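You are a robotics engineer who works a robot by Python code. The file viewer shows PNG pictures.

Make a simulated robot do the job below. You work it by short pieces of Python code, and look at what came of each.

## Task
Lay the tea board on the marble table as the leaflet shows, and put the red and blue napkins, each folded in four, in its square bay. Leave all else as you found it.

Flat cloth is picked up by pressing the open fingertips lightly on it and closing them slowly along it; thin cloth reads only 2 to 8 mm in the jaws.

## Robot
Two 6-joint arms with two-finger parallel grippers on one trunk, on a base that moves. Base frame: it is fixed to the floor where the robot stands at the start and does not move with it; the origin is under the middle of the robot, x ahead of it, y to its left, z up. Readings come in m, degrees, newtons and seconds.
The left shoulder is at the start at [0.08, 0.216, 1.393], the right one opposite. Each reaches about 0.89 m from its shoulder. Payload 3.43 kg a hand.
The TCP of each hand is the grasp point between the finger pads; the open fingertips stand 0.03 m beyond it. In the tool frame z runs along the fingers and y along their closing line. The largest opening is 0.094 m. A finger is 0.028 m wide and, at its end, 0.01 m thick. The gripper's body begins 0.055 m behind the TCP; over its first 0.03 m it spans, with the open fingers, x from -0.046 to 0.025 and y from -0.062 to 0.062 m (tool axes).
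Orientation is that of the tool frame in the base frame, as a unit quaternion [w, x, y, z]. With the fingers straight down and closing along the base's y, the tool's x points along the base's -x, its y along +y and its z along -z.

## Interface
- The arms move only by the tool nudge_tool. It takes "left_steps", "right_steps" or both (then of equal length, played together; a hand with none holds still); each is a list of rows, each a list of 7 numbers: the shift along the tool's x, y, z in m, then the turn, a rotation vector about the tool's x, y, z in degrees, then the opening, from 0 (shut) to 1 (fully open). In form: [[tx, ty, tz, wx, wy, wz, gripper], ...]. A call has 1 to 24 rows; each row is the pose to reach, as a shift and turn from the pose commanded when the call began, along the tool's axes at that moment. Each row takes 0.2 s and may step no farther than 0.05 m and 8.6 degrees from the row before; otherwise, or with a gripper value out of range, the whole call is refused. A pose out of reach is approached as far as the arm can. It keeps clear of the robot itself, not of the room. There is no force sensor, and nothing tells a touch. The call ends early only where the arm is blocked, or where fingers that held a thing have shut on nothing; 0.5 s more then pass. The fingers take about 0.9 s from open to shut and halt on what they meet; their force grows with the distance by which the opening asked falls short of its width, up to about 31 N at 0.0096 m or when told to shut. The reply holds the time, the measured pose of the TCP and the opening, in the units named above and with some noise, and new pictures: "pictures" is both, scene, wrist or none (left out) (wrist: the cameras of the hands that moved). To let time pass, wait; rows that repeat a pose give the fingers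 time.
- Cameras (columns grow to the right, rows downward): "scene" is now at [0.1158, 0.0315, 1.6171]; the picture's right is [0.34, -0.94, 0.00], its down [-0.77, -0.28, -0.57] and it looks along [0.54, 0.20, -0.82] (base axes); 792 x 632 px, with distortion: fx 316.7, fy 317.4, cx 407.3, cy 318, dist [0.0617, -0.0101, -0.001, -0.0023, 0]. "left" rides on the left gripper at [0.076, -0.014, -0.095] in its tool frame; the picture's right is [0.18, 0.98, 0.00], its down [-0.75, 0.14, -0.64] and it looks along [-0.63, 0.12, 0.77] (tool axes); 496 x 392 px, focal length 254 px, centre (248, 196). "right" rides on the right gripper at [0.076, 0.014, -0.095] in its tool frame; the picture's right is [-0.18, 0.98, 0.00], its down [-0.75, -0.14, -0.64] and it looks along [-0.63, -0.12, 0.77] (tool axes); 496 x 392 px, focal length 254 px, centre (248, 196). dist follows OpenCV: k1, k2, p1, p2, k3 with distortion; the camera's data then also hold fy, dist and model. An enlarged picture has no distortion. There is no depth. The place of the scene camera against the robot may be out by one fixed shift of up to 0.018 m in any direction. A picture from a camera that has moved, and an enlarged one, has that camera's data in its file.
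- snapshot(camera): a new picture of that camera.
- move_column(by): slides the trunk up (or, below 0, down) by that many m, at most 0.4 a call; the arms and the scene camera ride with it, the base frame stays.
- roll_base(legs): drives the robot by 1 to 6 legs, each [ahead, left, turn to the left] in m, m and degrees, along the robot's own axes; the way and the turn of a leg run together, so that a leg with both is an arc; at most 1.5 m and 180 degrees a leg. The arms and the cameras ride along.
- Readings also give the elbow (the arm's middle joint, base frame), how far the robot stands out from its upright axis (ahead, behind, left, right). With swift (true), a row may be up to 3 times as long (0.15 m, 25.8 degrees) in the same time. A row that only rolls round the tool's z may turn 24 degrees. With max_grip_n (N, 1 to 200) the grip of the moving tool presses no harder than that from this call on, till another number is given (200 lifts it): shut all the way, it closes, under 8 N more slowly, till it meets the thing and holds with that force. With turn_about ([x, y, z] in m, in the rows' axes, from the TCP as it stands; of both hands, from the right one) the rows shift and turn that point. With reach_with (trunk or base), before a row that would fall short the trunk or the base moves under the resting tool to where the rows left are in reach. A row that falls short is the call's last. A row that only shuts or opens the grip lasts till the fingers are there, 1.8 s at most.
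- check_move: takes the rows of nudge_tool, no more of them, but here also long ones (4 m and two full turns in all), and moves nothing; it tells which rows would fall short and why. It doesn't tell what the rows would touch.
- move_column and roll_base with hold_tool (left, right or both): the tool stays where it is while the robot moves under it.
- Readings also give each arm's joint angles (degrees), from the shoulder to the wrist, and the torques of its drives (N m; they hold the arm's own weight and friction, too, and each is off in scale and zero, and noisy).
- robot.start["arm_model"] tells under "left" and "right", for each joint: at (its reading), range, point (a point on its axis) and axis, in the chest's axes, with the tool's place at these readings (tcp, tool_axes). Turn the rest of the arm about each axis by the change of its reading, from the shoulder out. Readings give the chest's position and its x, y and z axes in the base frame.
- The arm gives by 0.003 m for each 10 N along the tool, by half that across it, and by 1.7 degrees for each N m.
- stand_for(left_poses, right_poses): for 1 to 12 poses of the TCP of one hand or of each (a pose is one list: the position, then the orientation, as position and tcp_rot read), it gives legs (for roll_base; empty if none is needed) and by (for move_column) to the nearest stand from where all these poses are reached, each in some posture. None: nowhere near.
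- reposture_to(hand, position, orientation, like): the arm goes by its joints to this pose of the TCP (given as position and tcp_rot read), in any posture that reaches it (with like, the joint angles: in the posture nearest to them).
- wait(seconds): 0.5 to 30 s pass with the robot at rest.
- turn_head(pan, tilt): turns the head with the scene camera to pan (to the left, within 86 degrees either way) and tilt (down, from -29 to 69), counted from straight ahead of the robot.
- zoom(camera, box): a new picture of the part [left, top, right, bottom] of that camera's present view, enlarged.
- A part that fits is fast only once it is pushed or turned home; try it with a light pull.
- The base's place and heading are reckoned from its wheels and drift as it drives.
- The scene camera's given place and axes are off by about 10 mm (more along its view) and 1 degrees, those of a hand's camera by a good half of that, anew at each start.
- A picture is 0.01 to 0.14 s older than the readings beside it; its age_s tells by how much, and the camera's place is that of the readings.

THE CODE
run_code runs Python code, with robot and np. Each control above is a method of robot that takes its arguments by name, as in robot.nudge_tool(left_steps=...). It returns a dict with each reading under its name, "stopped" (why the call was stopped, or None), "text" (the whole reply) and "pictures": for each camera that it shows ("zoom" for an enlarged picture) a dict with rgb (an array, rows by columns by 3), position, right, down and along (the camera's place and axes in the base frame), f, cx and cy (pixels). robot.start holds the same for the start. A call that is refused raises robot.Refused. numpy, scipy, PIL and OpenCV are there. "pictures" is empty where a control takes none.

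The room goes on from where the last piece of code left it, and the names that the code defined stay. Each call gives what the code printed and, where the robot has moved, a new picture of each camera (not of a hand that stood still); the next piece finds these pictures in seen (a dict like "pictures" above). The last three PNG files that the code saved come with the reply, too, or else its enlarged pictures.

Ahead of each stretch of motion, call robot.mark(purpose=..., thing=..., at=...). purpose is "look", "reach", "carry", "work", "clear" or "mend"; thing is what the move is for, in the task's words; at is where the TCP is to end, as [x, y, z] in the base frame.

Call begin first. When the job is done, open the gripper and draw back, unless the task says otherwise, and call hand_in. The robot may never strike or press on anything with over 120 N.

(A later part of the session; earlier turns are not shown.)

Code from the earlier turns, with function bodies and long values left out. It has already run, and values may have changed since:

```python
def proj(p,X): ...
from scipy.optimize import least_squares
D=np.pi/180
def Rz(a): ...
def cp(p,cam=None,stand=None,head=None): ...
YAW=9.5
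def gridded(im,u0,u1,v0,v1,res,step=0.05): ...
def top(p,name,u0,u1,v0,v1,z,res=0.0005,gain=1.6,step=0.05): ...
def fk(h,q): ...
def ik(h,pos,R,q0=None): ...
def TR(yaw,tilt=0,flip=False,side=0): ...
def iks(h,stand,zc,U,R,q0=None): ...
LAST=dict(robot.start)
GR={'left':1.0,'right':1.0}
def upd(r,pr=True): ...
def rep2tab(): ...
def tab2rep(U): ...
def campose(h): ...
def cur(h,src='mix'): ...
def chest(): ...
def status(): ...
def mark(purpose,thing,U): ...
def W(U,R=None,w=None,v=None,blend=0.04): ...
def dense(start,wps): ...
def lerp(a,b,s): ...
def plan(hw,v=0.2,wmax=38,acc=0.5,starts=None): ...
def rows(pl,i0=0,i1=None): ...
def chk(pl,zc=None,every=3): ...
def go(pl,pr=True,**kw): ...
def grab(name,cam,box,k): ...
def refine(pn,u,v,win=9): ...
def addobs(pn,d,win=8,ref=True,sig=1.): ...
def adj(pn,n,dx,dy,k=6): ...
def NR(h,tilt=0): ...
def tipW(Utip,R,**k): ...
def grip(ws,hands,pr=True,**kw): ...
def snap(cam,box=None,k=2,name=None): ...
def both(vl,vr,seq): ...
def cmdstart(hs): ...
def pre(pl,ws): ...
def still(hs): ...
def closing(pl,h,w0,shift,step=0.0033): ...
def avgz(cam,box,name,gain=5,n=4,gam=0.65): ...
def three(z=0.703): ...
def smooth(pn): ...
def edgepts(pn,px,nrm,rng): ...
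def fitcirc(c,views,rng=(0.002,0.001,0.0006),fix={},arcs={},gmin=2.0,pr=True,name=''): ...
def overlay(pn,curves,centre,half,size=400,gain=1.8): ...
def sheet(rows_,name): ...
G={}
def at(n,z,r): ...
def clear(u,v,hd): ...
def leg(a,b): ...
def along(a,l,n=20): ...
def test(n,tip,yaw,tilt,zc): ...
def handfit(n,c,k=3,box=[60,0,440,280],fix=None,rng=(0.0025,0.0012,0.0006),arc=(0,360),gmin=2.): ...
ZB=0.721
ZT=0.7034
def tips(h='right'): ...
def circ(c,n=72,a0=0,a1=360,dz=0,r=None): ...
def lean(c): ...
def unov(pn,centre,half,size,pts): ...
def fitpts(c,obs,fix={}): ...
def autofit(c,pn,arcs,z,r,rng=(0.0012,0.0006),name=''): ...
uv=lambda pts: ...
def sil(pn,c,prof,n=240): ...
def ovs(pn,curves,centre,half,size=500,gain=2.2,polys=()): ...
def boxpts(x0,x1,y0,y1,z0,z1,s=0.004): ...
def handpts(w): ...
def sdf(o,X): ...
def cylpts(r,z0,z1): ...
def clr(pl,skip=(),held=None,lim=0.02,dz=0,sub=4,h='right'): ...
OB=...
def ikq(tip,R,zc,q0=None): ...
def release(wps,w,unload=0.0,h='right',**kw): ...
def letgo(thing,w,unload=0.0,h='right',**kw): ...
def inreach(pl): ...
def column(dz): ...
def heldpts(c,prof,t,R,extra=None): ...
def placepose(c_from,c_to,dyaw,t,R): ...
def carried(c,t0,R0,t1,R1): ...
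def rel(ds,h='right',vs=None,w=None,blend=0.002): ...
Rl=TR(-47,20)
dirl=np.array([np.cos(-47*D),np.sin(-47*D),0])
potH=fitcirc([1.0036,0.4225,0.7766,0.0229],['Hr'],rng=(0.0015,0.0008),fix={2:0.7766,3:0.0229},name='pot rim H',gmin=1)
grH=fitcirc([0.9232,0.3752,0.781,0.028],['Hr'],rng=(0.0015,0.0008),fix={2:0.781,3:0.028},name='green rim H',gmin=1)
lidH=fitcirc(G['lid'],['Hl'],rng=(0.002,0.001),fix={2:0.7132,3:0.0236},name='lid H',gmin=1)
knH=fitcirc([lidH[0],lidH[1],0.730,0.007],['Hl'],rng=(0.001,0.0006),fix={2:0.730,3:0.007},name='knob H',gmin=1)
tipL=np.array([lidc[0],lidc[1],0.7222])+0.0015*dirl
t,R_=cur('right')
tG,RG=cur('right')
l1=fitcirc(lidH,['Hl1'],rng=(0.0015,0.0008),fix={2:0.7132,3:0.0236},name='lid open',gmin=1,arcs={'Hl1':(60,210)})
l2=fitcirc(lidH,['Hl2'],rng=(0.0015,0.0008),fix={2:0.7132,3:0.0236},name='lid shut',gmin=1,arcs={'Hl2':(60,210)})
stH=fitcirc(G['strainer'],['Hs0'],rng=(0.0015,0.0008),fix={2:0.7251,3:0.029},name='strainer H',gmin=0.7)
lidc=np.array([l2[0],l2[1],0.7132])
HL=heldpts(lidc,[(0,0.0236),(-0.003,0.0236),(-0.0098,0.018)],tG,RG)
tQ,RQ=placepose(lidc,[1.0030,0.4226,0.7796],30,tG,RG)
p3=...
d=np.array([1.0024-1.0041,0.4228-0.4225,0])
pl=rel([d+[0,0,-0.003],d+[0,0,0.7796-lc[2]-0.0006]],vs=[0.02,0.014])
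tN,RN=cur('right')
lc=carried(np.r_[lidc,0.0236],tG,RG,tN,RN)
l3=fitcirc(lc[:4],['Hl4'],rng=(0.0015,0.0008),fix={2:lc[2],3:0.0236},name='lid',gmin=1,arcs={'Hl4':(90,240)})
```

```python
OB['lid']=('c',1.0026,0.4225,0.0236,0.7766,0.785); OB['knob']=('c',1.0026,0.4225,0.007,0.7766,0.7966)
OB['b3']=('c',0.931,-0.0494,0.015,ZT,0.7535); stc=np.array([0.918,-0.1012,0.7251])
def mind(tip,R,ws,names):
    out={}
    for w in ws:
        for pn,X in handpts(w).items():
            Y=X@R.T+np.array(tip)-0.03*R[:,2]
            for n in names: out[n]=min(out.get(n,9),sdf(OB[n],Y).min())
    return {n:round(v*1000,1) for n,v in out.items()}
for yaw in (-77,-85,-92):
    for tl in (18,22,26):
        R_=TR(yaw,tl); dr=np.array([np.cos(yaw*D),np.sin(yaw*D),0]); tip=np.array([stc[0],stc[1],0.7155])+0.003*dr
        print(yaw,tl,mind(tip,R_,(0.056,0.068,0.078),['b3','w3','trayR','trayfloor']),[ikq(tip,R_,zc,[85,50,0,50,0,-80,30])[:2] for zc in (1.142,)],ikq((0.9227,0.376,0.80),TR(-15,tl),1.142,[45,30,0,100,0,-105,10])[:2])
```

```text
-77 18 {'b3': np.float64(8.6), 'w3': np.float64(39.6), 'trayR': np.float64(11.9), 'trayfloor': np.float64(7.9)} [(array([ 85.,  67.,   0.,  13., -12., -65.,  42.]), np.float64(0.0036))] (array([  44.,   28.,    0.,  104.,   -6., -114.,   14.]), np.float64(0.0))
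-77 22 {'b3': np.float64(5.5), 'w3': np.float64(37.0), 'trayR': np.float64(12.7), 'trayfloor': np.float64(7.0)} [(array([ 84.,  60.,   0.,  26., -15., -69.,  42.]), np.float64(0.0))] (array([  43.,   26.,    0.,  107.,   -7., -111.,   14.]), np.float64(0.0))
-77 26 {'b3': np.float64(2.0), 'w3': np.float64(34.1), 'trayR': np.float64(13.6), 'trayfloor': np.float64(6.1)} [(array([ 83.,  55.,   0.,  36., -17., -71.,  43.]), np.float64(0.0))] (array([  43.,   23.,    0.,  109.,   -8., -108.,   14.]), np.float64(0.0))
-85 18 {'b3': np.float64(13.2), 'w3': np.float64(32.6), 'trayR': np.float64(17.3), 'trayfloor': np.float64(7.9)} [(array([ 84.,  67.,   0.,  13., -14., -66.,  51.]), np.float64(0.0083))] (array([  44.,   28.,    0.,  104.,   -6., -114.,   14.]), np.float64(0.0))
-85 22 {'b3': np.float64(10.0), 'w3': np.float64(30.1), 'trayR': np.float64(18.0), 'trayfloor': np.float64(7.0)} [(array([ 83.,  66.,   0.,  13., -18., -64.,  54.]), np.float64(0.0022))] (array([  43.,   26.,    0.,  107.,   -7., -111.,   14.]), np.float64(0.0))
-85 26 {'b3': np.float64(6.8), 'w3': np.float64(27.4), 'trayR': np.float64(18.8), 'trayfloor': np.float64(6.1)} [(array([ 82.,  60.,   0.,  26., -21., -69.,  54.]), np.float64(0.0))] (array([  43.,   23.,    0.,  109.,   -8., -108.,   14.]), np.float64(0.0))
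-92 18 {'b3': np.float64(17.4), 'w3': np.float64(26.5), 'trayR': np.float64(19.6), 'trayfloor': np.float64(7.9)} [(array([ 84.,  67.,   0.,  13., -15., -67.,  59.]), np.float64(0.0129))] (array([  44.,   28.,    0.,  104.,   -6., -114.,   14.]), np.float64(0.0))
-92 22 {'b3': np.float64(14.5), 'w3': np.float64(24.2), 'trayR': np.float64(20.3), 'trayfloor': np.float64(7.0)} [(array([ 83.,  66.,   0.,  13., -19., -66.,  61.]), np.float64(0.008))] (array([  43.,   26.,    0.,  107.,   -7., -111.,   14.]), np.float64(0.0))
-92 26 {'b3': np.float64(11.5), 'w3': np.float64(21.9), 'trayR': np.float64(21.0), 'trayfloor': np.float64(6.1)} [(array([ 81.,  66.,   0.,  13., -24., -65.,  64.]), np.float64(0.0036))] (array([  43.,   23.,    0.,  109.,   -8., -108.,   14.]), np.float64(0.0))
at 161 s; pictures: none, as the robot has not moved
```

```python
letgo('teapot lid',0.032)
Rs=TR(-78,22); drs=np.array([np.cos(-78*D),np.sin(-78*D),0]); tipS=np.array([stc[0],stc[1],0.7155])+0.003*drs
preS=tipS+[0,0.006,0.036]
tp=tips()
pl=plan({'right':[tipW(tp+[-0.004,0,0.035],TR(-19,21),w=0.04,v=0.15,blend=0.018),tipW([0.96,0.15,0.82],TR(-50,24),w=0.07,v=0.23,blend=0.08),tipW(preS+[0,0.015,0.04],Rs,w=0.08,v=0.23,blend=0.03),tipW(preS,Rs,w=0.08,v=0.12)]})
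clr(pl)
if inreach(pl):
    mark('reach','strainer',preS-0.03*Rs[:,2])
    r=go(pl)
    grab('Hs1','right',[80,0,400,240],3)
    s1=fitcirc(stH,['Hs1'],rng=(0.0015,0.0008),fix={2:0.7251,3:0.029},name='strainer H',gmin=0.7)
    p=avgz('scene',[555,240,640,322],'z2',gain=2.2,n=3)
    sheet([[ovs('Hs1',[circ(s1),circ(s1,dz=-0.012),circ(s1,dz=-0.0217,r=0.023)],[0.918,-0.101,0.72],0.055,size=900,gain=6)]],'o')
```

```text
clear: [('lid', 'fp', np.float64(-1.8), np.float64(0.0)), ('lid', 'fm', np.float64(-1.8), np.float64(0.0)), ('pot', 'fp', np.float64(6.5), np.float64(0.0)), ('pot', 'fm', np.float64(6.6), np.float64(0.0)), ('knob', 'fm', np.float64(8.9), np.float64(0.0)), ('knob', 'fp', np.float64(9.1), np.float64(0.0)), ('spout', 'fp', np.float64(12.7), np.float64(0.0)), ('handle', 'fm', np.float64(17.7), np.float64(0.0)), ('b3', 'fp', np.float64(18.4), np.float64(16.0))]
t 165.3 chest [0.1766 0.4688 1.1419] 46.13
  left [0.3399 0.9722 0.8281] read-cam [ 1.  -0.8 -0.7] z [ 0.421  0.428 -0.8  ] y [0.557 0.574 0.6  ] w 0.0605 q [3.3, -0.4, 0.0, 138.6, 2.5, -101.4, -92.6] tq [0.85, 7.99, 0.63, 7.53, 0.04, 0.85, 0.05]
  right [ 0.9151 -0.0874  0.7791] read-cam [-0.2 -0.1  1.4] z [ 0.07  -0.364 -0.929] y [ 0.978  0.208 -0.007] w 0.0792 q [83.4, 57.2, 0.0, 38.4, -14.6, -79.4, 41.3] tq [-0.5, 24.86, -0.37, 7.28, -0.22, 0.12, 0.01]
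  err right [-1.2 -0.2 -0.2] [ 0.16  0.47 -0.01]
strainer H [ 0.9179 -0.1015  0.7251  0.029 ] [(71, 0.07)]
at 165 s; pictures: scene, right, z2.png, o.png
```

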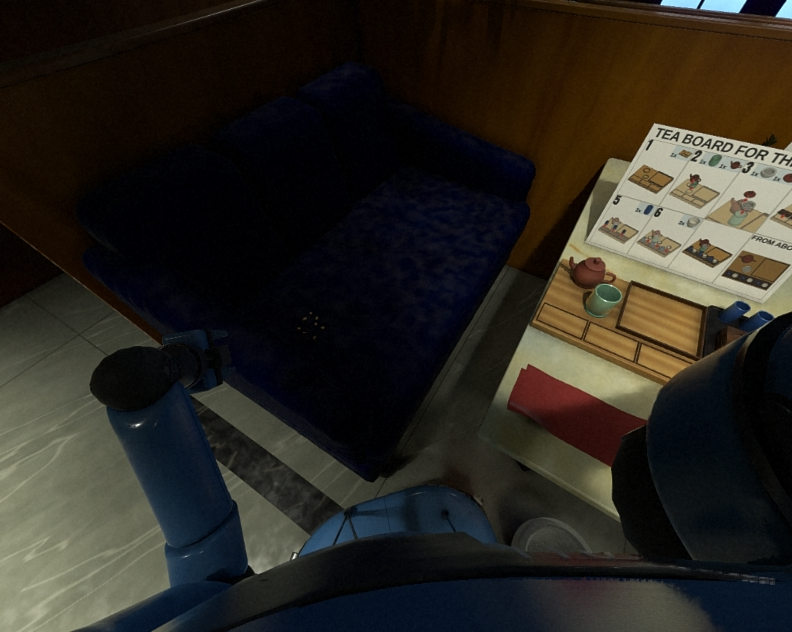

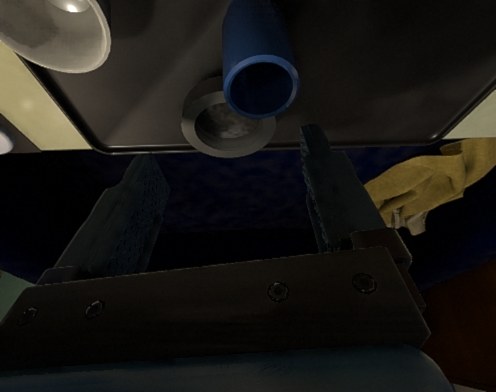

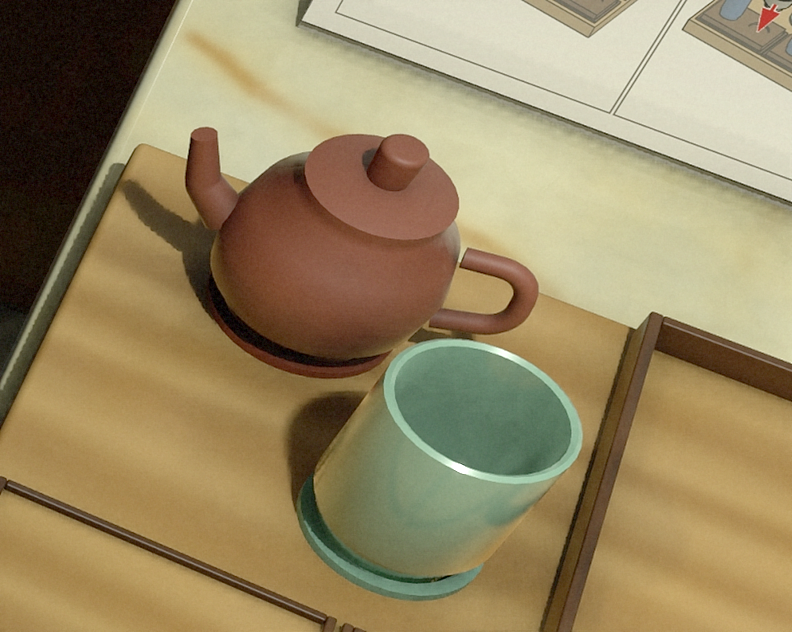

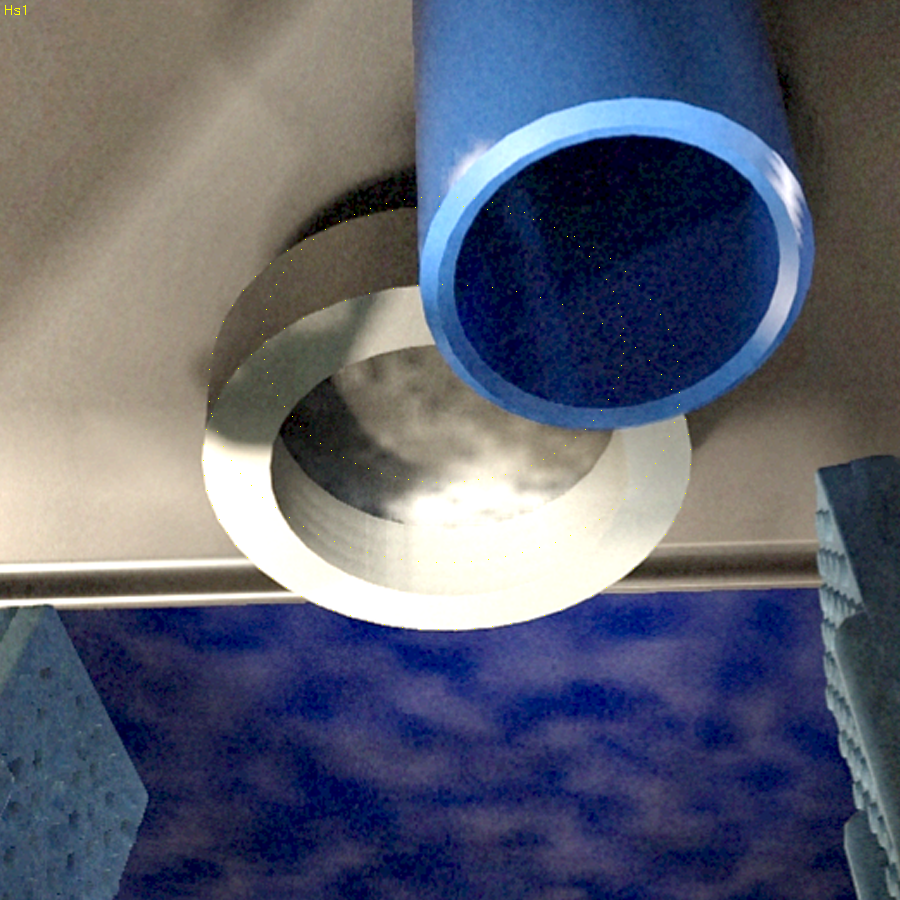

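```python
stc=np.array([0.918,-0.1014,0.7251]); tipS=np.array([stc[0],stc[1],0.7163])+0.0025*drs
pl=plan({'right':[tipW(tipS,Rs,w=0.074,v=0.07)]})
clr(pl,lim=0.012)
mark('reach','strainer',tipS-0.03*Rs[:,2])
r=go(pl); print(tips(),tipS)
t,R_=cur('right'); print('in tool',R_.T@(stc-[0,0,0.005]-t))
grab('Hs2','right',[100,50,380,260],3)
s2=fitcirc(s1,['Hs2'],rng=(0.0015,0.0008),fix={2:0.7251,3:0.029},name='open',gmin=0.7)
sheet([[ovs('Hs2',[circ(s2),circ(s2,dz=-0.012)],[0.918,-0.101,0.72],0.055,size=700,gain=4)]],'o')
```

```text
clear: [('strainer', 'fp', np.float64(7.4), np.float64(4.0)), ('trayfloor', 'fp', np.float64(7.8), np.float64(4.0)), ('trayfloor', 'fm', np.float64(7.8), np.float64(4.0)), ('strainer', 'fm', np.float64(8.6), np.float64(4.0)), ('b3', 'fp', np.float64(9.4), np.float64(4.0))]
t 166.6 chest [0.1766 0.4688 1.1419] 46.13
  left [0.3399 0.9722 0.8281] read-cam [ 1.  -0.8 -0.7] z [ 0.421  0.428 -0.8  ] y [0.557 0.574 0.6  ] w 0.0605 q [3.3, -0.4, 0.0, 138.6, 2.5, -101.4, -92.6] tq [0.88, 7.9, 0.83, 7.54, 0.08, 0.89, 0.04]
  right [ 0.9165 -0.0928  0.744 ] read-cam [-0.1  0.   1.2] z [ 0.08  -0.366 -0.927] y [0.978 0.207 0.003] w 0.0734 q [83.7, 60.0, 0.0, 26.3, -14.9, -69.8, 43.6] tq [-0.15, 25.18, -0.33, 7.34, -0.22, 0.13, 0.04]
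  err right [ 0.3  0.  -0.2] [ 0.03 -0.16 -0.04]
[ 0.9189 -0.1038  0.7161] [ 0.9185 -0.1038  0.7163]
in tool [ 0.0009 -0.0003  0.0254]
open [ 0.9177 -0.1017  0.7251  0.029 ] [(66, 0.06)]
at 167 s; pictures: scene, right, o.png
```

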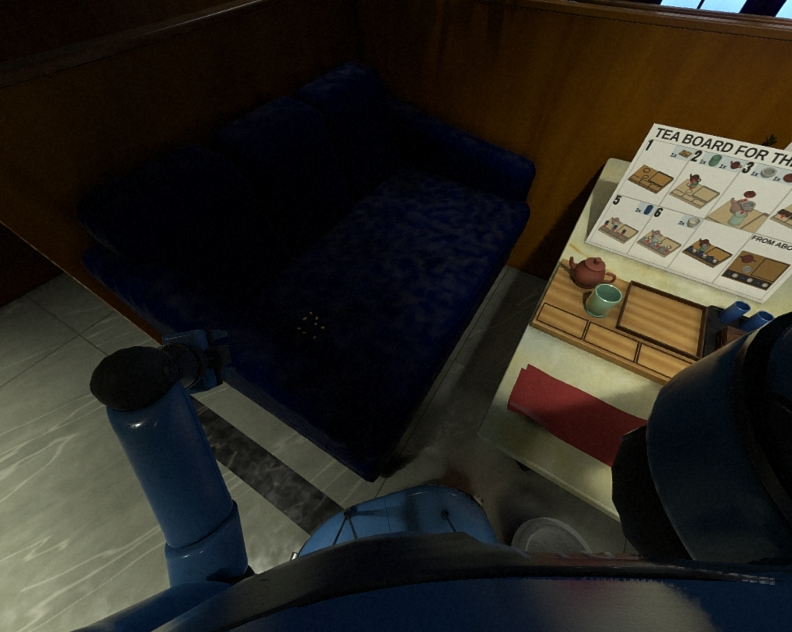

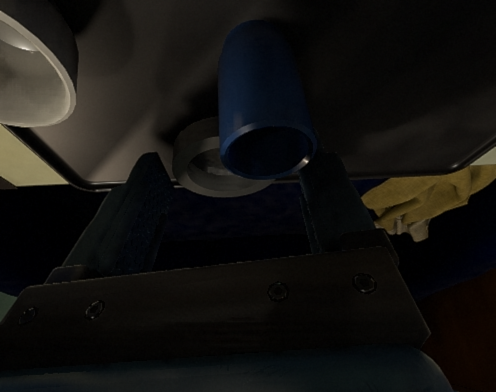

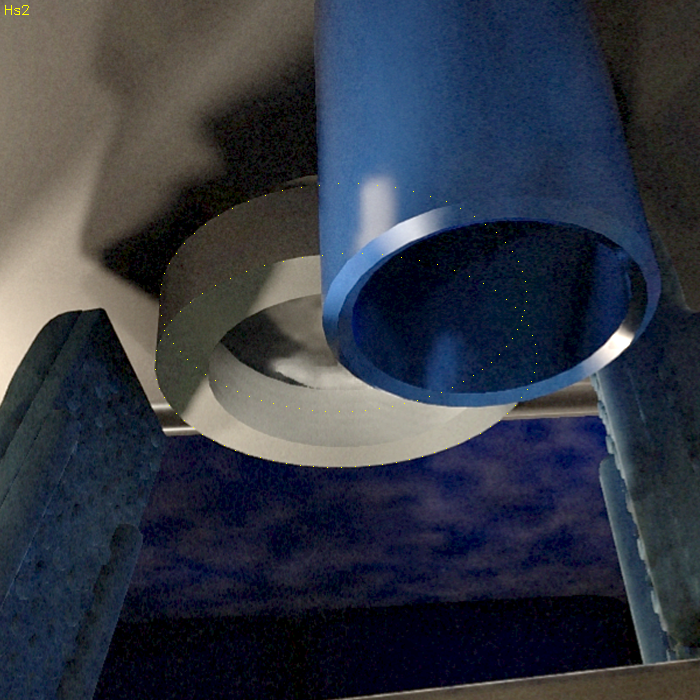

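```python
r=grip([0.0],['right'],max_grip_n=22)
tG,RG=cur('right')
grab('Hs3','right',[100,50,380,260],3)
s3=fitcirc(s2,['Hs3'],rng=(0.0015,0.0008),fix={2:0.7251,3:0.029},name='shut',gmin=0.7)
stc=np.array([s3[0],s3[1],0.7251]); OB.pop('strainer')
HS=heldpts(stc,[(0,0.029),(-0.012,0.029),(-0.0217,0.023)],tG,RG)
tQ,RQ=placepose(stc,[0.9226,0.3758,0.793],60,tG,RG)
Rmid=Rz(25*D)@RG
pl=plan({'right':[W(tG+[0,-0.003,0.025],RG,v=0.1,blend=0.01),W(tG+[0,-0.003,0.076],RG,v=0.15,blend=0.016),W([0.925,0.10,tQ[2]+0.02],Rmid,v=0.23,blend=0.05),W(tQ+[0,-0.05,0.027],RQ,v=0.23,blend=0.03),W(tQ+[0,0,0.026],RQ,v=0.1,blend=0.008),W(tQ+[0,0,0.015],RQ,v=0.06)]})
clr(pl,held=HS,lim=0.016)
if 0.052<LAST['right_width']<0.06 and inreach(pl):
    mark('carry','strainer onto the green cup',tQ)
    r=go(pl)
    grab('Hs4','right',[100,20,380,260],3)
    tN,RN=cur('right'); lc=carried(np.r_[stc,0.029],tG,RG,tN,RN); print(lc,lean(lc))
    l3=fitcirc(lc[:4],['Hs4'],rng=(0.0015,0.0008),fix={2:lc[2],3:0.029},name='strainer',gmin=1)
    p3=fitcirc(grH,['Hs4'],rng=(0.0015,0.0008),fix={2:0.781,3:0.028},name='cup',gmin=1,arcs={'Hs4':(110,215)})
    sheet([[ovs('Hs4',[circ(l3),circ(l3,dz=-0.012),circ(p3),circ(p3,r=0.0248)],[0.9226,0.3758,0.793],0.048,size=900,gain=3)]],'o')
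```

```text
t 167.6 chest [0.1766 0.4688 1.1419] 46.13
  left [0.3399 0.9722 0.8281] read-cam [ 1.  -0.8 -0.7] z [ 0.421  0.428 -0.8  ] y [0.557 0.574 0.6  ] w 0.0605 q [3.3, -0.4, 0.0, 138.6, 2.5, -101.4, -92.6] tq [0.84, 7.37, 0.55, 7.17, 0.08, 0.89, 0.06]
  right [ 0.9168 -0.0927  0.7436] read-cam [-0.3  0.   1.3] z [ 0.079 -0.365 -0.927] y [0.978 0.207 0.002] w 0.0558 q [83.7, 60.3, 0.0, 25.6, -14.9, -69.5, 43.7] tq [-0.17, 26.14, -0.32, 6.95, -0.32, 0.26, 0.1]
shut [ 0.9186 -0.1017  0.7251  0.029 ] [(66, 0.07)]
  clear: [('trayfloor', 'held', np.float64(-0.0), np.float64(0.0)), ('table', 'held', np.float64(4.7), np.float64(0.0)), ('green', 'held', np.float64(5.3), np.float64(17.0)), ('b3', 'fp', np.float64(6.2), np.float64(0.0)), ('trayR', 'held', np.float64(6.4), np.float64(0.0)), ('trayfloor', 'fm', np.float64(7.2), np.float64(0.0)), ('trayfloor', 'fp', np.float64(7.2), np.float64(0.0)), ('b3', 'held', np.float64(9.8), np.float64(0.0)), ('table', 'fm', np.float64(11.9), np.float64(0.0)), ('table', 'fp', np.float64(11.9), np.float64(0.0)), ('green', 'fm', np.float64(12.5), np.float64(17.0)), ('green', 'fp', np.float64(12.5), np.float64(17.0)), ('b3', 'fm', np.float64(15.3), np.float64(0.0))]
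t 171.4 chest [0.1767 0.4688 1.1419] 46.13
  left [0.34   0.9721 0.8281] read-cam [ 1.  -0.8 -0.8] z [ 0.421  0.427 -0.8  ] y [0.557 0.574 0.6  ] w 0.0605 q [3.3, -0.4, 0.0, 138.6, 2.5, -101.4, -92.6] tq [1.02, 7.6, 0.72, 7.94, 0.05, 0.91, 0.09]
  right [0.9141 0.3794 0.8251] read-cam [-0.  -0.1  1.2] z [ 0.354 -0.114 -0.928] y [0.308 0.951 0.001] w 0.0558 q [42.9, 26.2, 0.0, 105.5, -8.3, -111.1, 16.8] tq [0.13, 16.93, -0.29, 6.46, -0.03, 0.4, 0.08]
  err right [ 0.1  0.7 -1.4] [-0.02  0.15  0.08]
[0.9226 0.3765 0.8065 0.029  0.0003 0.    ] [0.1 0. ]
strainer [0.9227 0.3764 0.8065 0.029 ] [(69, 0.14)]
cup [0.9238 0.3763 0.781  0.028 ] [(53, 0.26)]
at 171 s; pictures: scene, right, o.png
```

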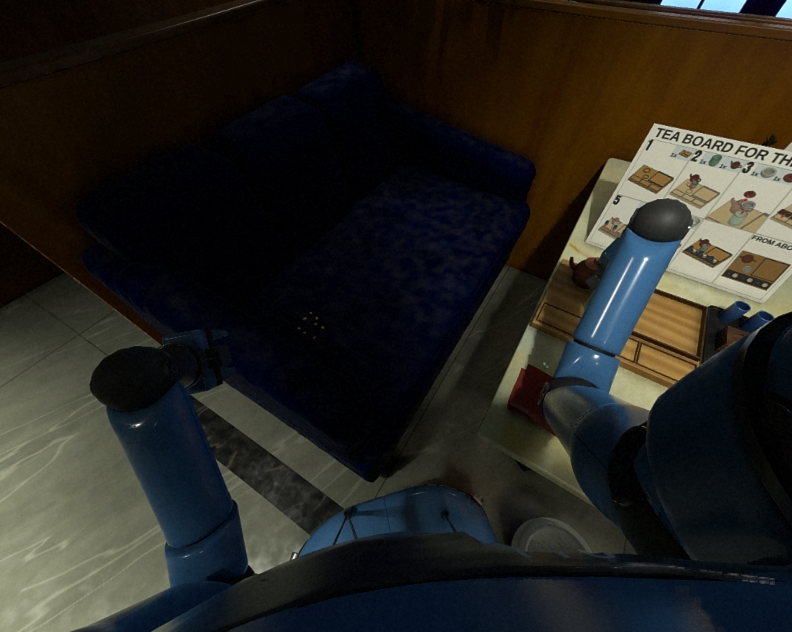

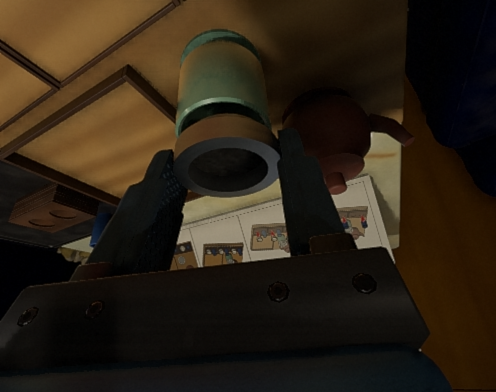

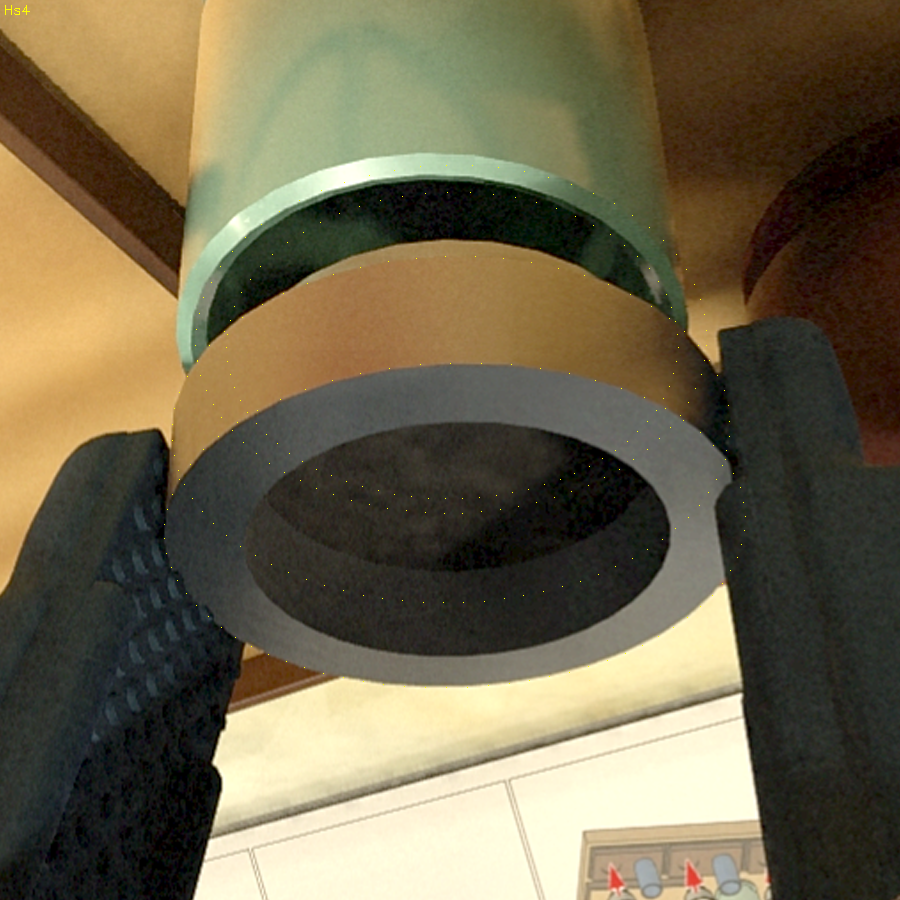

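```python
uv=lambda pts:unov('Hs4',[0.9226,0.3758,0.793],0.048,900,pts)
p3=fitpts([0.921,0.376,0.781,0.028],[('Hs4',uv([(177,330),(190,262),(250,203),(330,165),(430,153),(530,168),(610,205),(670,265),(687,320)]),{})],fix={2:0.781,3:0.028})
p3=fitcirc(p3,['Hs4'],rng=(0.0006,0.0004),fix={2:0.781,3:0.028},name='cup',gmin=1,arcs={'Hs4':(85,240)})
p4=fitcirc(p3,['Hs4','Hr'],rng=(0.001,0.0005),fix={3:0.028},name='cup 2 views',gmin=1,arcs={'Hs4':(85,240)})
p5=fitcirc(p3,['Hs4','Hr','Hl3','Hl4','Hp4'][:2],rng=(0.001,0.0005),fix={},name='cup 2 views free',gmin=1,arcs={'Hs4':(85,240)})
sheet([[ovs('Hs4',[circ(l3),circ(l3,dz=-0.012),circ(l3,dz=-0.0217,r=0.023),circ(p3),circ(p3,r=0.0248)],[0.9226,0.3758,0.793],0.048,size=900,gain=3)]],'o')
```

```text
[0.9215 0.3751 0.781  0.028 ]  rms 0.22
cup [0.9216 0.3753 0.781  0.028 ] [(69, 0.06)]
cup 2 views [0.9221 0.375  0.7803 0.028 ] [(70, 0.06), (62, 0.16)]
cup 2 views free [0.9222 0.375  0.7804 0.0281] [(71, 0.06), (61, 0.1)]
at 171 s; pictures: o.png
```

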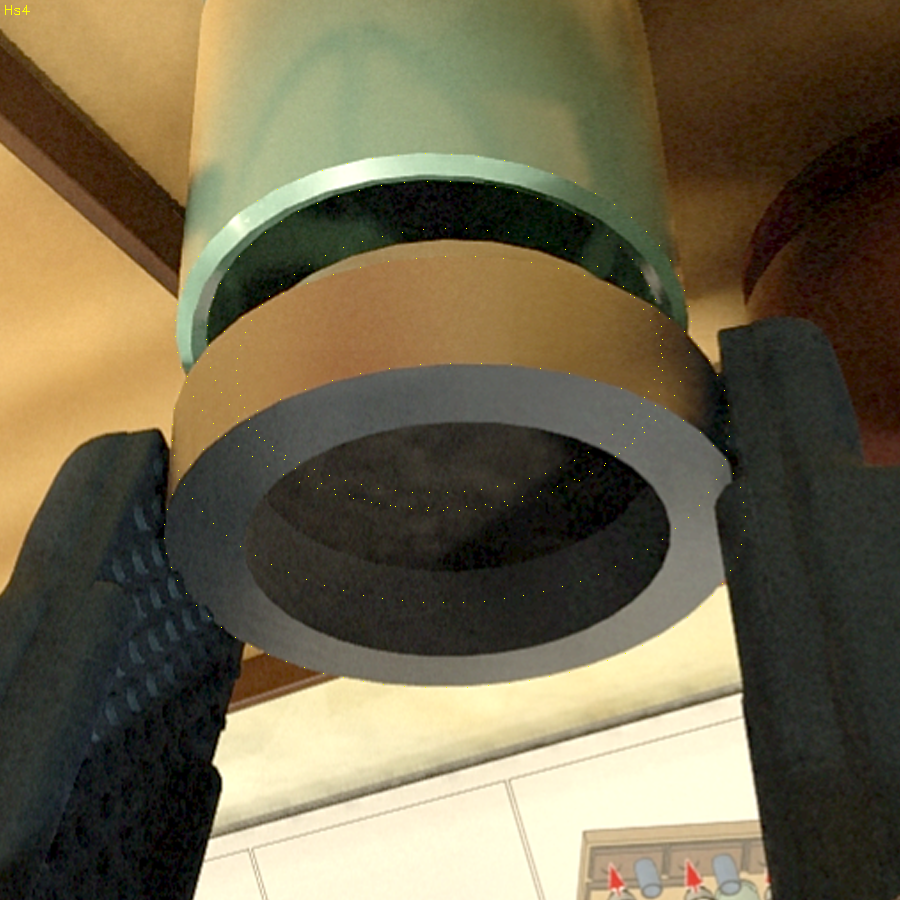

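```python
d=np.array([0.9220-l3[0],0.3751-l3[1],0])
pl=rel([d+[0,0,-0.002],d+[0,0,0.7925-lc[2]-0.0006]],vs=[0.015,0.014],blend=0.001)
mark('carry','strainer onto the green cup',pl['path']['right'][-1][0])
r=go(pl)
grab('Hs5','right',[100,20,380,260],3)
tN,RN=cur('right'); lc=carried(np.r_[stc,0.029],tG,RG,tN,RN); print(lc,lean(lc))
l3=fitcirc(lc[:4],['Hs5'],rng=(0.0015,0.0008),fix={2:lc[2],3:0.029},name='strainer',gmin=1)
sheet([[ovs('Hs5',[circ(l3),circ(l3,dz=-0.012),circ(p4)],[0.9226,0.3758,0.785],0.048,size=800,gain=3)]],'o')
```

```text
t 172.9 chest [0.1765 0.4689 1.1419] 46.13
  left [0.3398 0.9723 0.8281] read-cam [ 1.1 -0.8 -0.8] z [ 0.421  0.428 -0.8  ] y [0.557 0.574 0.6  ] w 0.0605 q [3.3, -0.4, 0.0, 138.6, 2.5, -101.4, -92.6] tq [0.77, 7.45, 0.54, 7.48, 0.03, 0.92, 0.06]
  right [0.9136 0.3777 0.8109] read-cam [-0.1 -0.2  1.3] z [ 0.354 -0.114 -0.928] y [0.309 0.951 0.001] w 0.0558 q [43.1, 24.9, 0.0, 104.7, -8.1, -109.0, 16.9] tq [-0.54, 17.48, -0.32, 6.04, -0.21, 0.38, 0.09]
  err right [ 0.2 -0.4  0.5] [-0.   -0.   -0.02]
[0.9222 0.3748 0.7924 0.029  0.0003 0.    ] [0.1 0. ]
strainer [0.9222 0.3748 0.7924 0.029 ] [(71, 0.11)]
at 173 s; pictures: scene, right, o.png
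```

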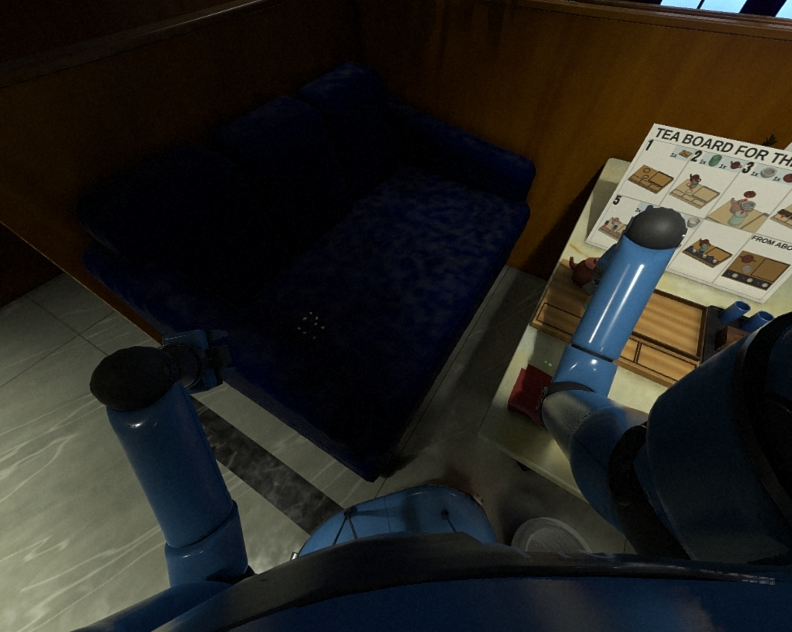

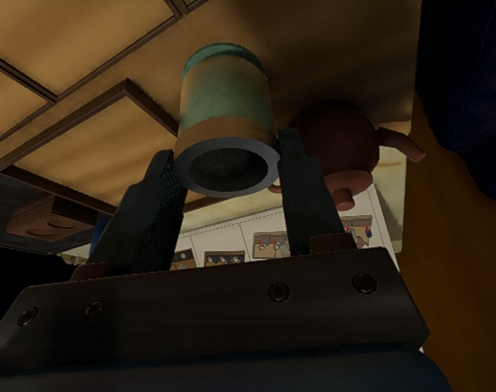

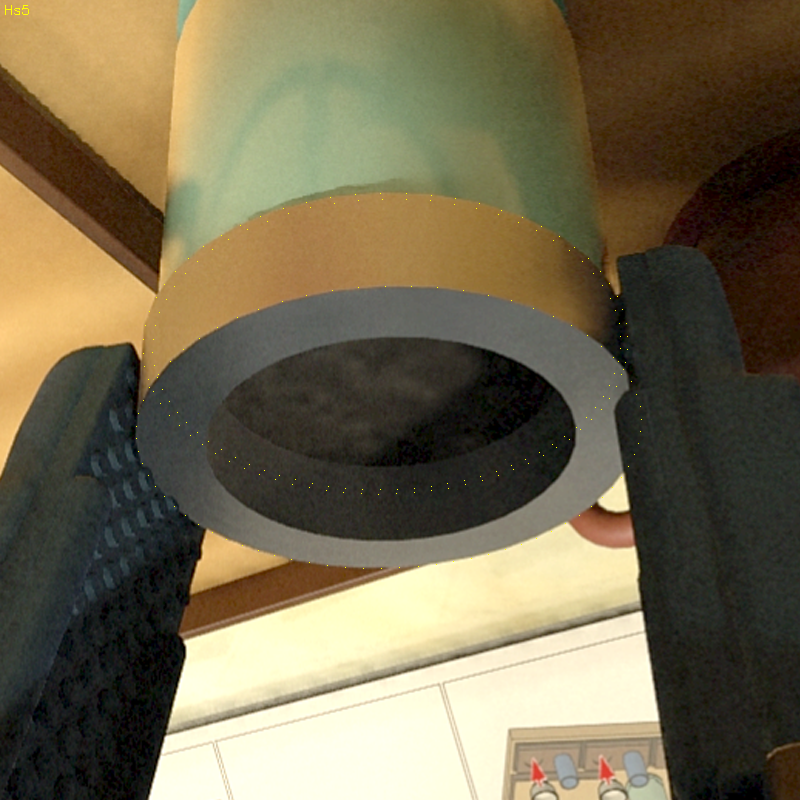

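```python
OB['green']=('c',0.9222,0.375,0.029,ZB,0.7925)
def zrange(tip,R,q0,m=1.0):
    ok=[]
    for zc in np.arange(1.04,1.36,0.005):
        q,e,el=ikq(tip,R,zc,q0)
        if e<0.0003 and abs(q[5])<=115-m and q[3]>=20: ok.append(zc)
    return (round(min(ok),3),round(max(ok),3)) if ok else None
for tl in (0,10):
    R_=TR(-90,tl); print('tilt',tl)
    for n,tip in (('top',(0.981,0.0746,0.728)),('mid',(0.981,0.0746,0.717)),('bot',(0.981,0.0746,0.7065)),('s1',(0.8445,0.434,0.7245)),('s1up',(0.8445,0.434,0.75)),('s2',(0.8445,0.325,0.7245)),('s2up',(0.8445,0.325,0.75)),('s3',(0.8445,0.216,0.7245)),('s3up',(0.8445,0.216,0.75))):
        print('  ',n,zrange(tip,R_,[60,40,0,70,0,-100,70]))
def rect(c,n=10,dz=0,grow=0,trim=0.08):
    """c=(u,v,z,size_u,size_v,yaw/10rad); returns points (base frame) and side ids 0 near,1 far,2 left,3 right"""
    a,b=c[3]/2+grow,c[4]/2+grow; s=np.linspace(-1+trim,1-trim,n); o=np.ones(n)
    X=np.vstack([np.c_[-a*o,b*s],np.c_[a*o,b*s],np.c_[a*s,b*o],np.c_[a*s,-b*o]]); X=np.c_[X,np.full(len(X),dz)]
    return (X@Rz(c[5]*10).T+np.array(c[:3]))@Rz(YAW*D).T
SL=[np.array([0.8445,v,0.7235,0.057,0.101,0]) for v in (0.434,0.325,0.216)]
top(cp('S0m'),'t1',0.79,0.91,0.14,0.51,0.7235,res=0.00025,gain=1.5,step=0.02);
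top(cp('SB2'),'t2',0.79,0.91,0.14,0.51,0.7235,res=0.00025,gain=1.5,step=0.02);
```

```text
tilt 0
   top (np.float64(1.04), np.float64(1.11))
   mid (np.float64(1.04), np.float64(1.1))
   bot (np.float64(1.04), np.float64(1.09))
   s1 (np.float64(1.195), np.float64(1.36))
   s1up (np.float64(1.22), np.float64(1.36))
   s2 (np.float64(1.195), np.float64(1.36))
   s2up (np.float64(1.22), np.float64(1.36))
   s3 (np.float64(1.18), np.float64(1.36))
   s3up (np.float64(1.205), np.float64(1.36))
tilt 10
   top (np.float64(1.04), np.float64(1.17))
   mid (np.float64(1.04), np.float64(1.16))
   bot (np.float64(1.04), np.float64(1.15))
   s1 (np.float64(1.195), np.float64(1.36))
   s1up (np.float64(1.22), np.float64(1.36))
   s2 (np.float64(1.185), np.float64(1.36))
   s2up (np.float64(1.215), np.float64(1.36))
   s3 (np.float64(1.165), np.float64(1.36))
   s3up (np.float64(1.19), np.float64(1.36))
at 173 s; pictures: t1.png, t2.png
```

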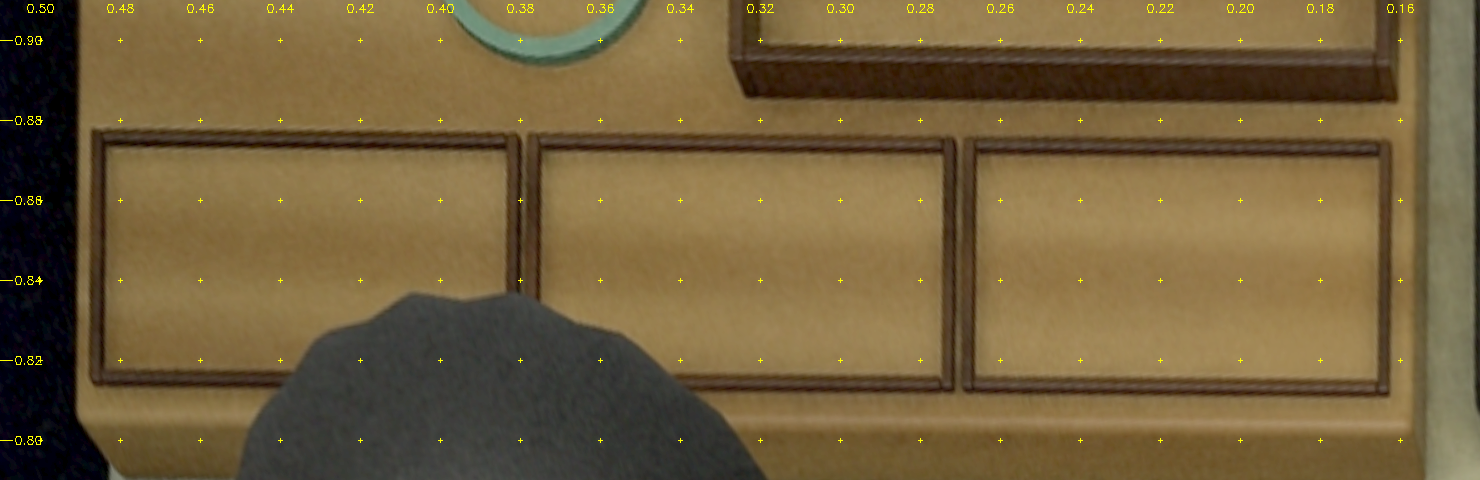

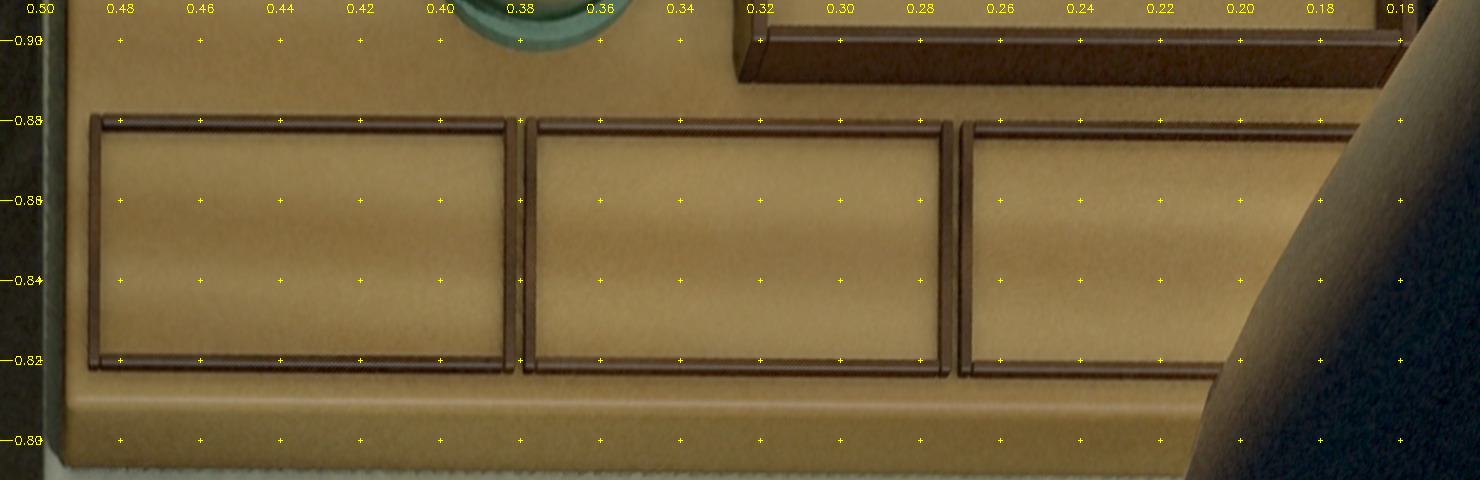

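```python
def fitrect(c,views,rng=(0.0015,0.0008,0.0005),fix={},sides={},gmin=1.0,name='',n=16,pr=True):
    c=np.array(c,float)
    for k,v in fix.items(): c[k]=v
    free=[k for k in range(6) if k not in fix]; C={v:cp(v) for v in views}; sid=np.repeat(np.arange(4),n)
    for rg_ in rng:
        data=[]
        for v in views:
            p=C[v]; X=rect(c,n); px=proj(p,X); t=np.vstack([np.gradient(px[sid==s],axis=0) for s in range(4)]); t/=np.linalg.norm(t,axis=1)[:,None]; nn=np.c_[t[:,1],-t[:,0]]
            sc=p['f']/((X.mean(0)-p['position'])@p['along'])
            e,g_,ok=edgepts(v,px,nn,max(rg_*sc,1.5)); ok&=g_>gmin
            m=sides.get(v)
            if m is not None: ok&=(np.isin(sid,m) if len(m)<=4 else np.array(m,bool))
            data.append((p,e,nn,ok,sc))
        def res(x,split=False):
            cc=c.copy(); cc[free]=x
            r=[(((proj(p,rect(cc,n))-e)*nn).sum(1)/sc*1000)[ok] for p,e,nn,ok,sc in data]
            return r if split else np.concatenate(r)
        s=least_squares(res,c[free],loss='cauchy',f_scale=0.2,x_scale=0.001); c[free]=s.x
    if pr: print(name,c[:5].round(4),'yaw',round(c[5]*10/D,2),[(len(r),round(float(np.median(np.abs(r))),2)) for r in res(s.x,True) if len(r)])
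    return c
sa=fitrect([0.981,0.0746,0.736,0.054,0.098,0],['S0m','S3m','S5m'],name='top saucer')
ims=[ovs(v,[rect(sa,25),rect(sa,25,dz=-0.0108),rect(sa,25,dz=-0.0216),rect(sa,25,dz=-0.0326)],[0.981,0.0746,0.725],0.07,size=750,gain=2.8) for v in ['S0m','S5m']]
sheet([ims],'o')
Rv=TR(-90,0); dzc=1.10-chest()[0][2]
preT=np.array([0.9805,0.0746,0.729+0.035-dzc]); tp=tips(); GR0=GR['right']; GR['right']=0.076/0.094
pl=plan({'right':[tipW(tp+[0,0,0.03],TR(-19,23),w=0.078,v=0.15,blend=0.015),tipW([0.965,0.20,0.815],TR(-52,18),w=0.078,v=0.23,blend=0.06),tipW(preT,Rv,w=0.076,v=0.2)]}); GR['right']=GR0
clr(pl); chk(pl,every=2)
```

```text
top saucer [0.981  0.0742 0.7362 0.0544 0.0979] yaw 0.17 [(58, 0.13), (56, 0.01), (60, 0.02)]
  clear: [('green', 'fp', np.float64(6.7), np.float64(1.5)), ('green', 'fm', np.float64(9.1), np.float64(0.0))]
right 13 rows
   1 [0.917 0.364 0.841] [44, 28, 0, 106, -10, -112, 18] 0.0 elbow [0.588 0.384 0.838]
   3 [0.938 0.287 0.842] [52, 33, 0, 97, -11, -112, 25] 0.0 elbow [0.614 0.355 0.858]
   5 [0.956 0.216 0.843] [58, 40, 0, 85, -11, -111, 34] 0.0 elbow [0.641 0.322 0.887]
   7 [0.967 0.16  0.841] [64, 47, 0, 72, -8, -110, 44] 0.0 elbow [0.663 0.287 0.922]
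   9 [0.975 0.112 0.838] [69, 55, 0, 55, -4, -106, 55] 0.0 elbow [0.681 0.251 0.967]
   11 [0.98  0.079 0.836] [73, 64, 0, 36, 0, -100, 62] 0.0 elbow [0.694 0.223 1.019]
   12 [0.98  0.075 0.836] [73, 66, 0, 33, 0, -99, 63] 0.0 elbow [0.696 0.22  1.029]
every row is in reach
at 173 s; pictures: scene, o.png
```

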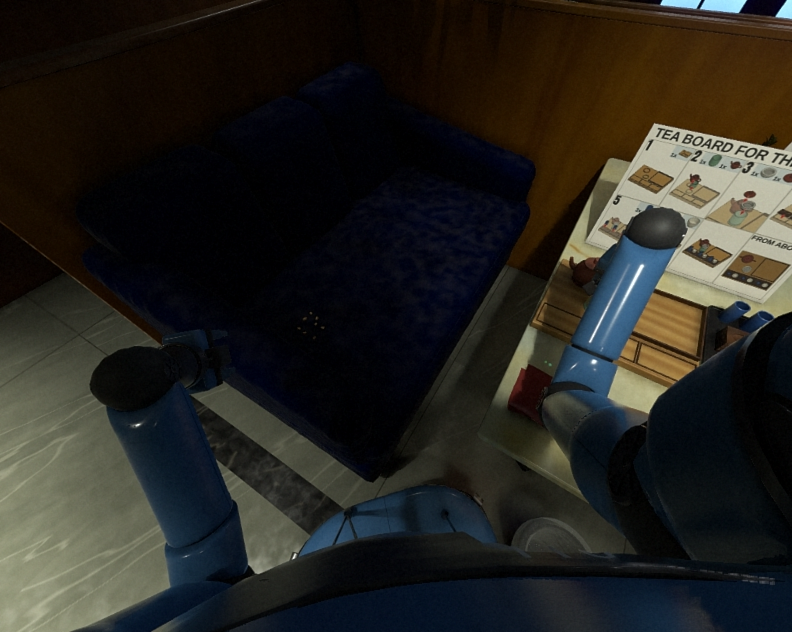

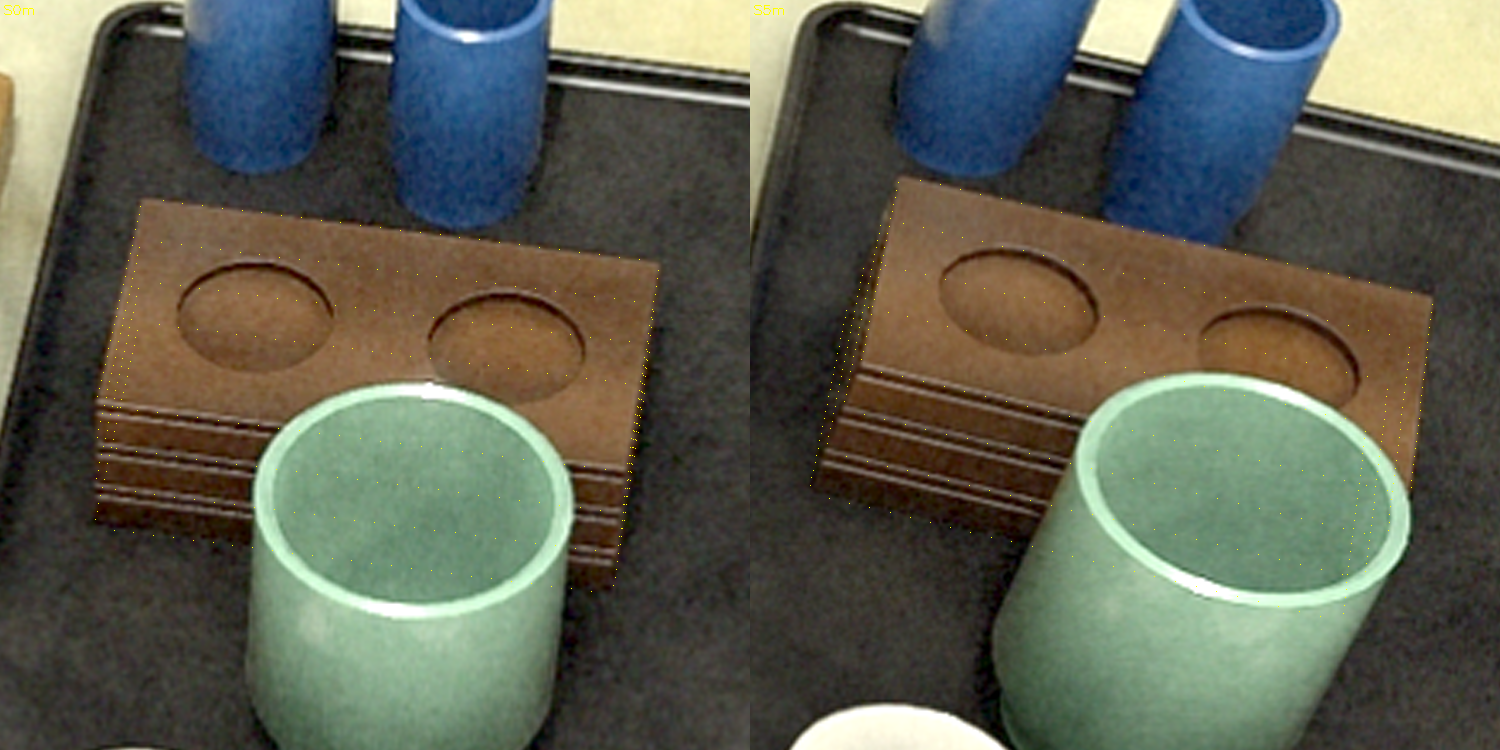

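```python
letgo('strainer',0.076)
tp=tips()
pl=plan({'right':[tipW(tp+[0,0,0.037],TR(-19,24),w=0.078,v=0.15,blend=0.012),tipW([0.965,0.20,0.815],TR(-52,18),w=0.078,v=0.23,blend=0.06),tipW(preT,Rv,w=0.076,v=0.2)]})
clr(pl)
if inreach(pl):
    mark('reach','top saucer',preT+[0,0,0.03+dzc])
    r=go(pl,pr=False); column(dzc); status()
    grab('Ha0','right',[60,0,440,260],3)
    sh=fitrect(sa,['Ha0'],fix={2:0.7362,3:0.054,4:0.098},name='top saucer H')
    sheet([[ovs('Ha0',[rect(sh,25),rect(sh,25,dz=-0.011)],[0.981,0.0746,0.736],0.07,size=900,gain=2.8)]],'o')
    p=avgz('scene',[560,230,650,320],'z2',gain=2.2,n=3)
```

```text
clear: [('green', 'fp', np.float64(8.9), np.float64(0.0)), ('green', 'fm', np.float64(9.1), np.float64(0.0))]
t 178.0 chest [0.1764 0.4688 1.0998] 46.13
  left [0.3401 0.972  0.7871] read-cam [ 1.1 -0.7 -0.7] z [ 0.422  0.428 -0.799] y [0.557 0.573 0.601] w 0.0605 q [3.2, -0.3, 0.0, 138.7, 2.4, -101.6, -92.5] tq [1.23, 7.14, 0.95, 7.44, 0.04, 0.97, 0.03]
  right [0.9797 0.0743 0.7937] read-cam [-0.3 -0.1  1.2] z [-0.001  0.007 -1.   ] y [ 1.    -0.002 -0.001] w 0.076 q [73.3, 66.1, 0.0, 32.9, 0.4, -99.2, 63.0] tq [-0.11, 25.88, -0.38, 6.46, 0.06, 0.0, 0.06]
top saucer H [0.9801 0.0739 0.7362 0.054  0.098 ] yaw 0.16 [(45, 0.1)]
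at 178 s; pictures: scene, right, left, o.png, z2.png
```

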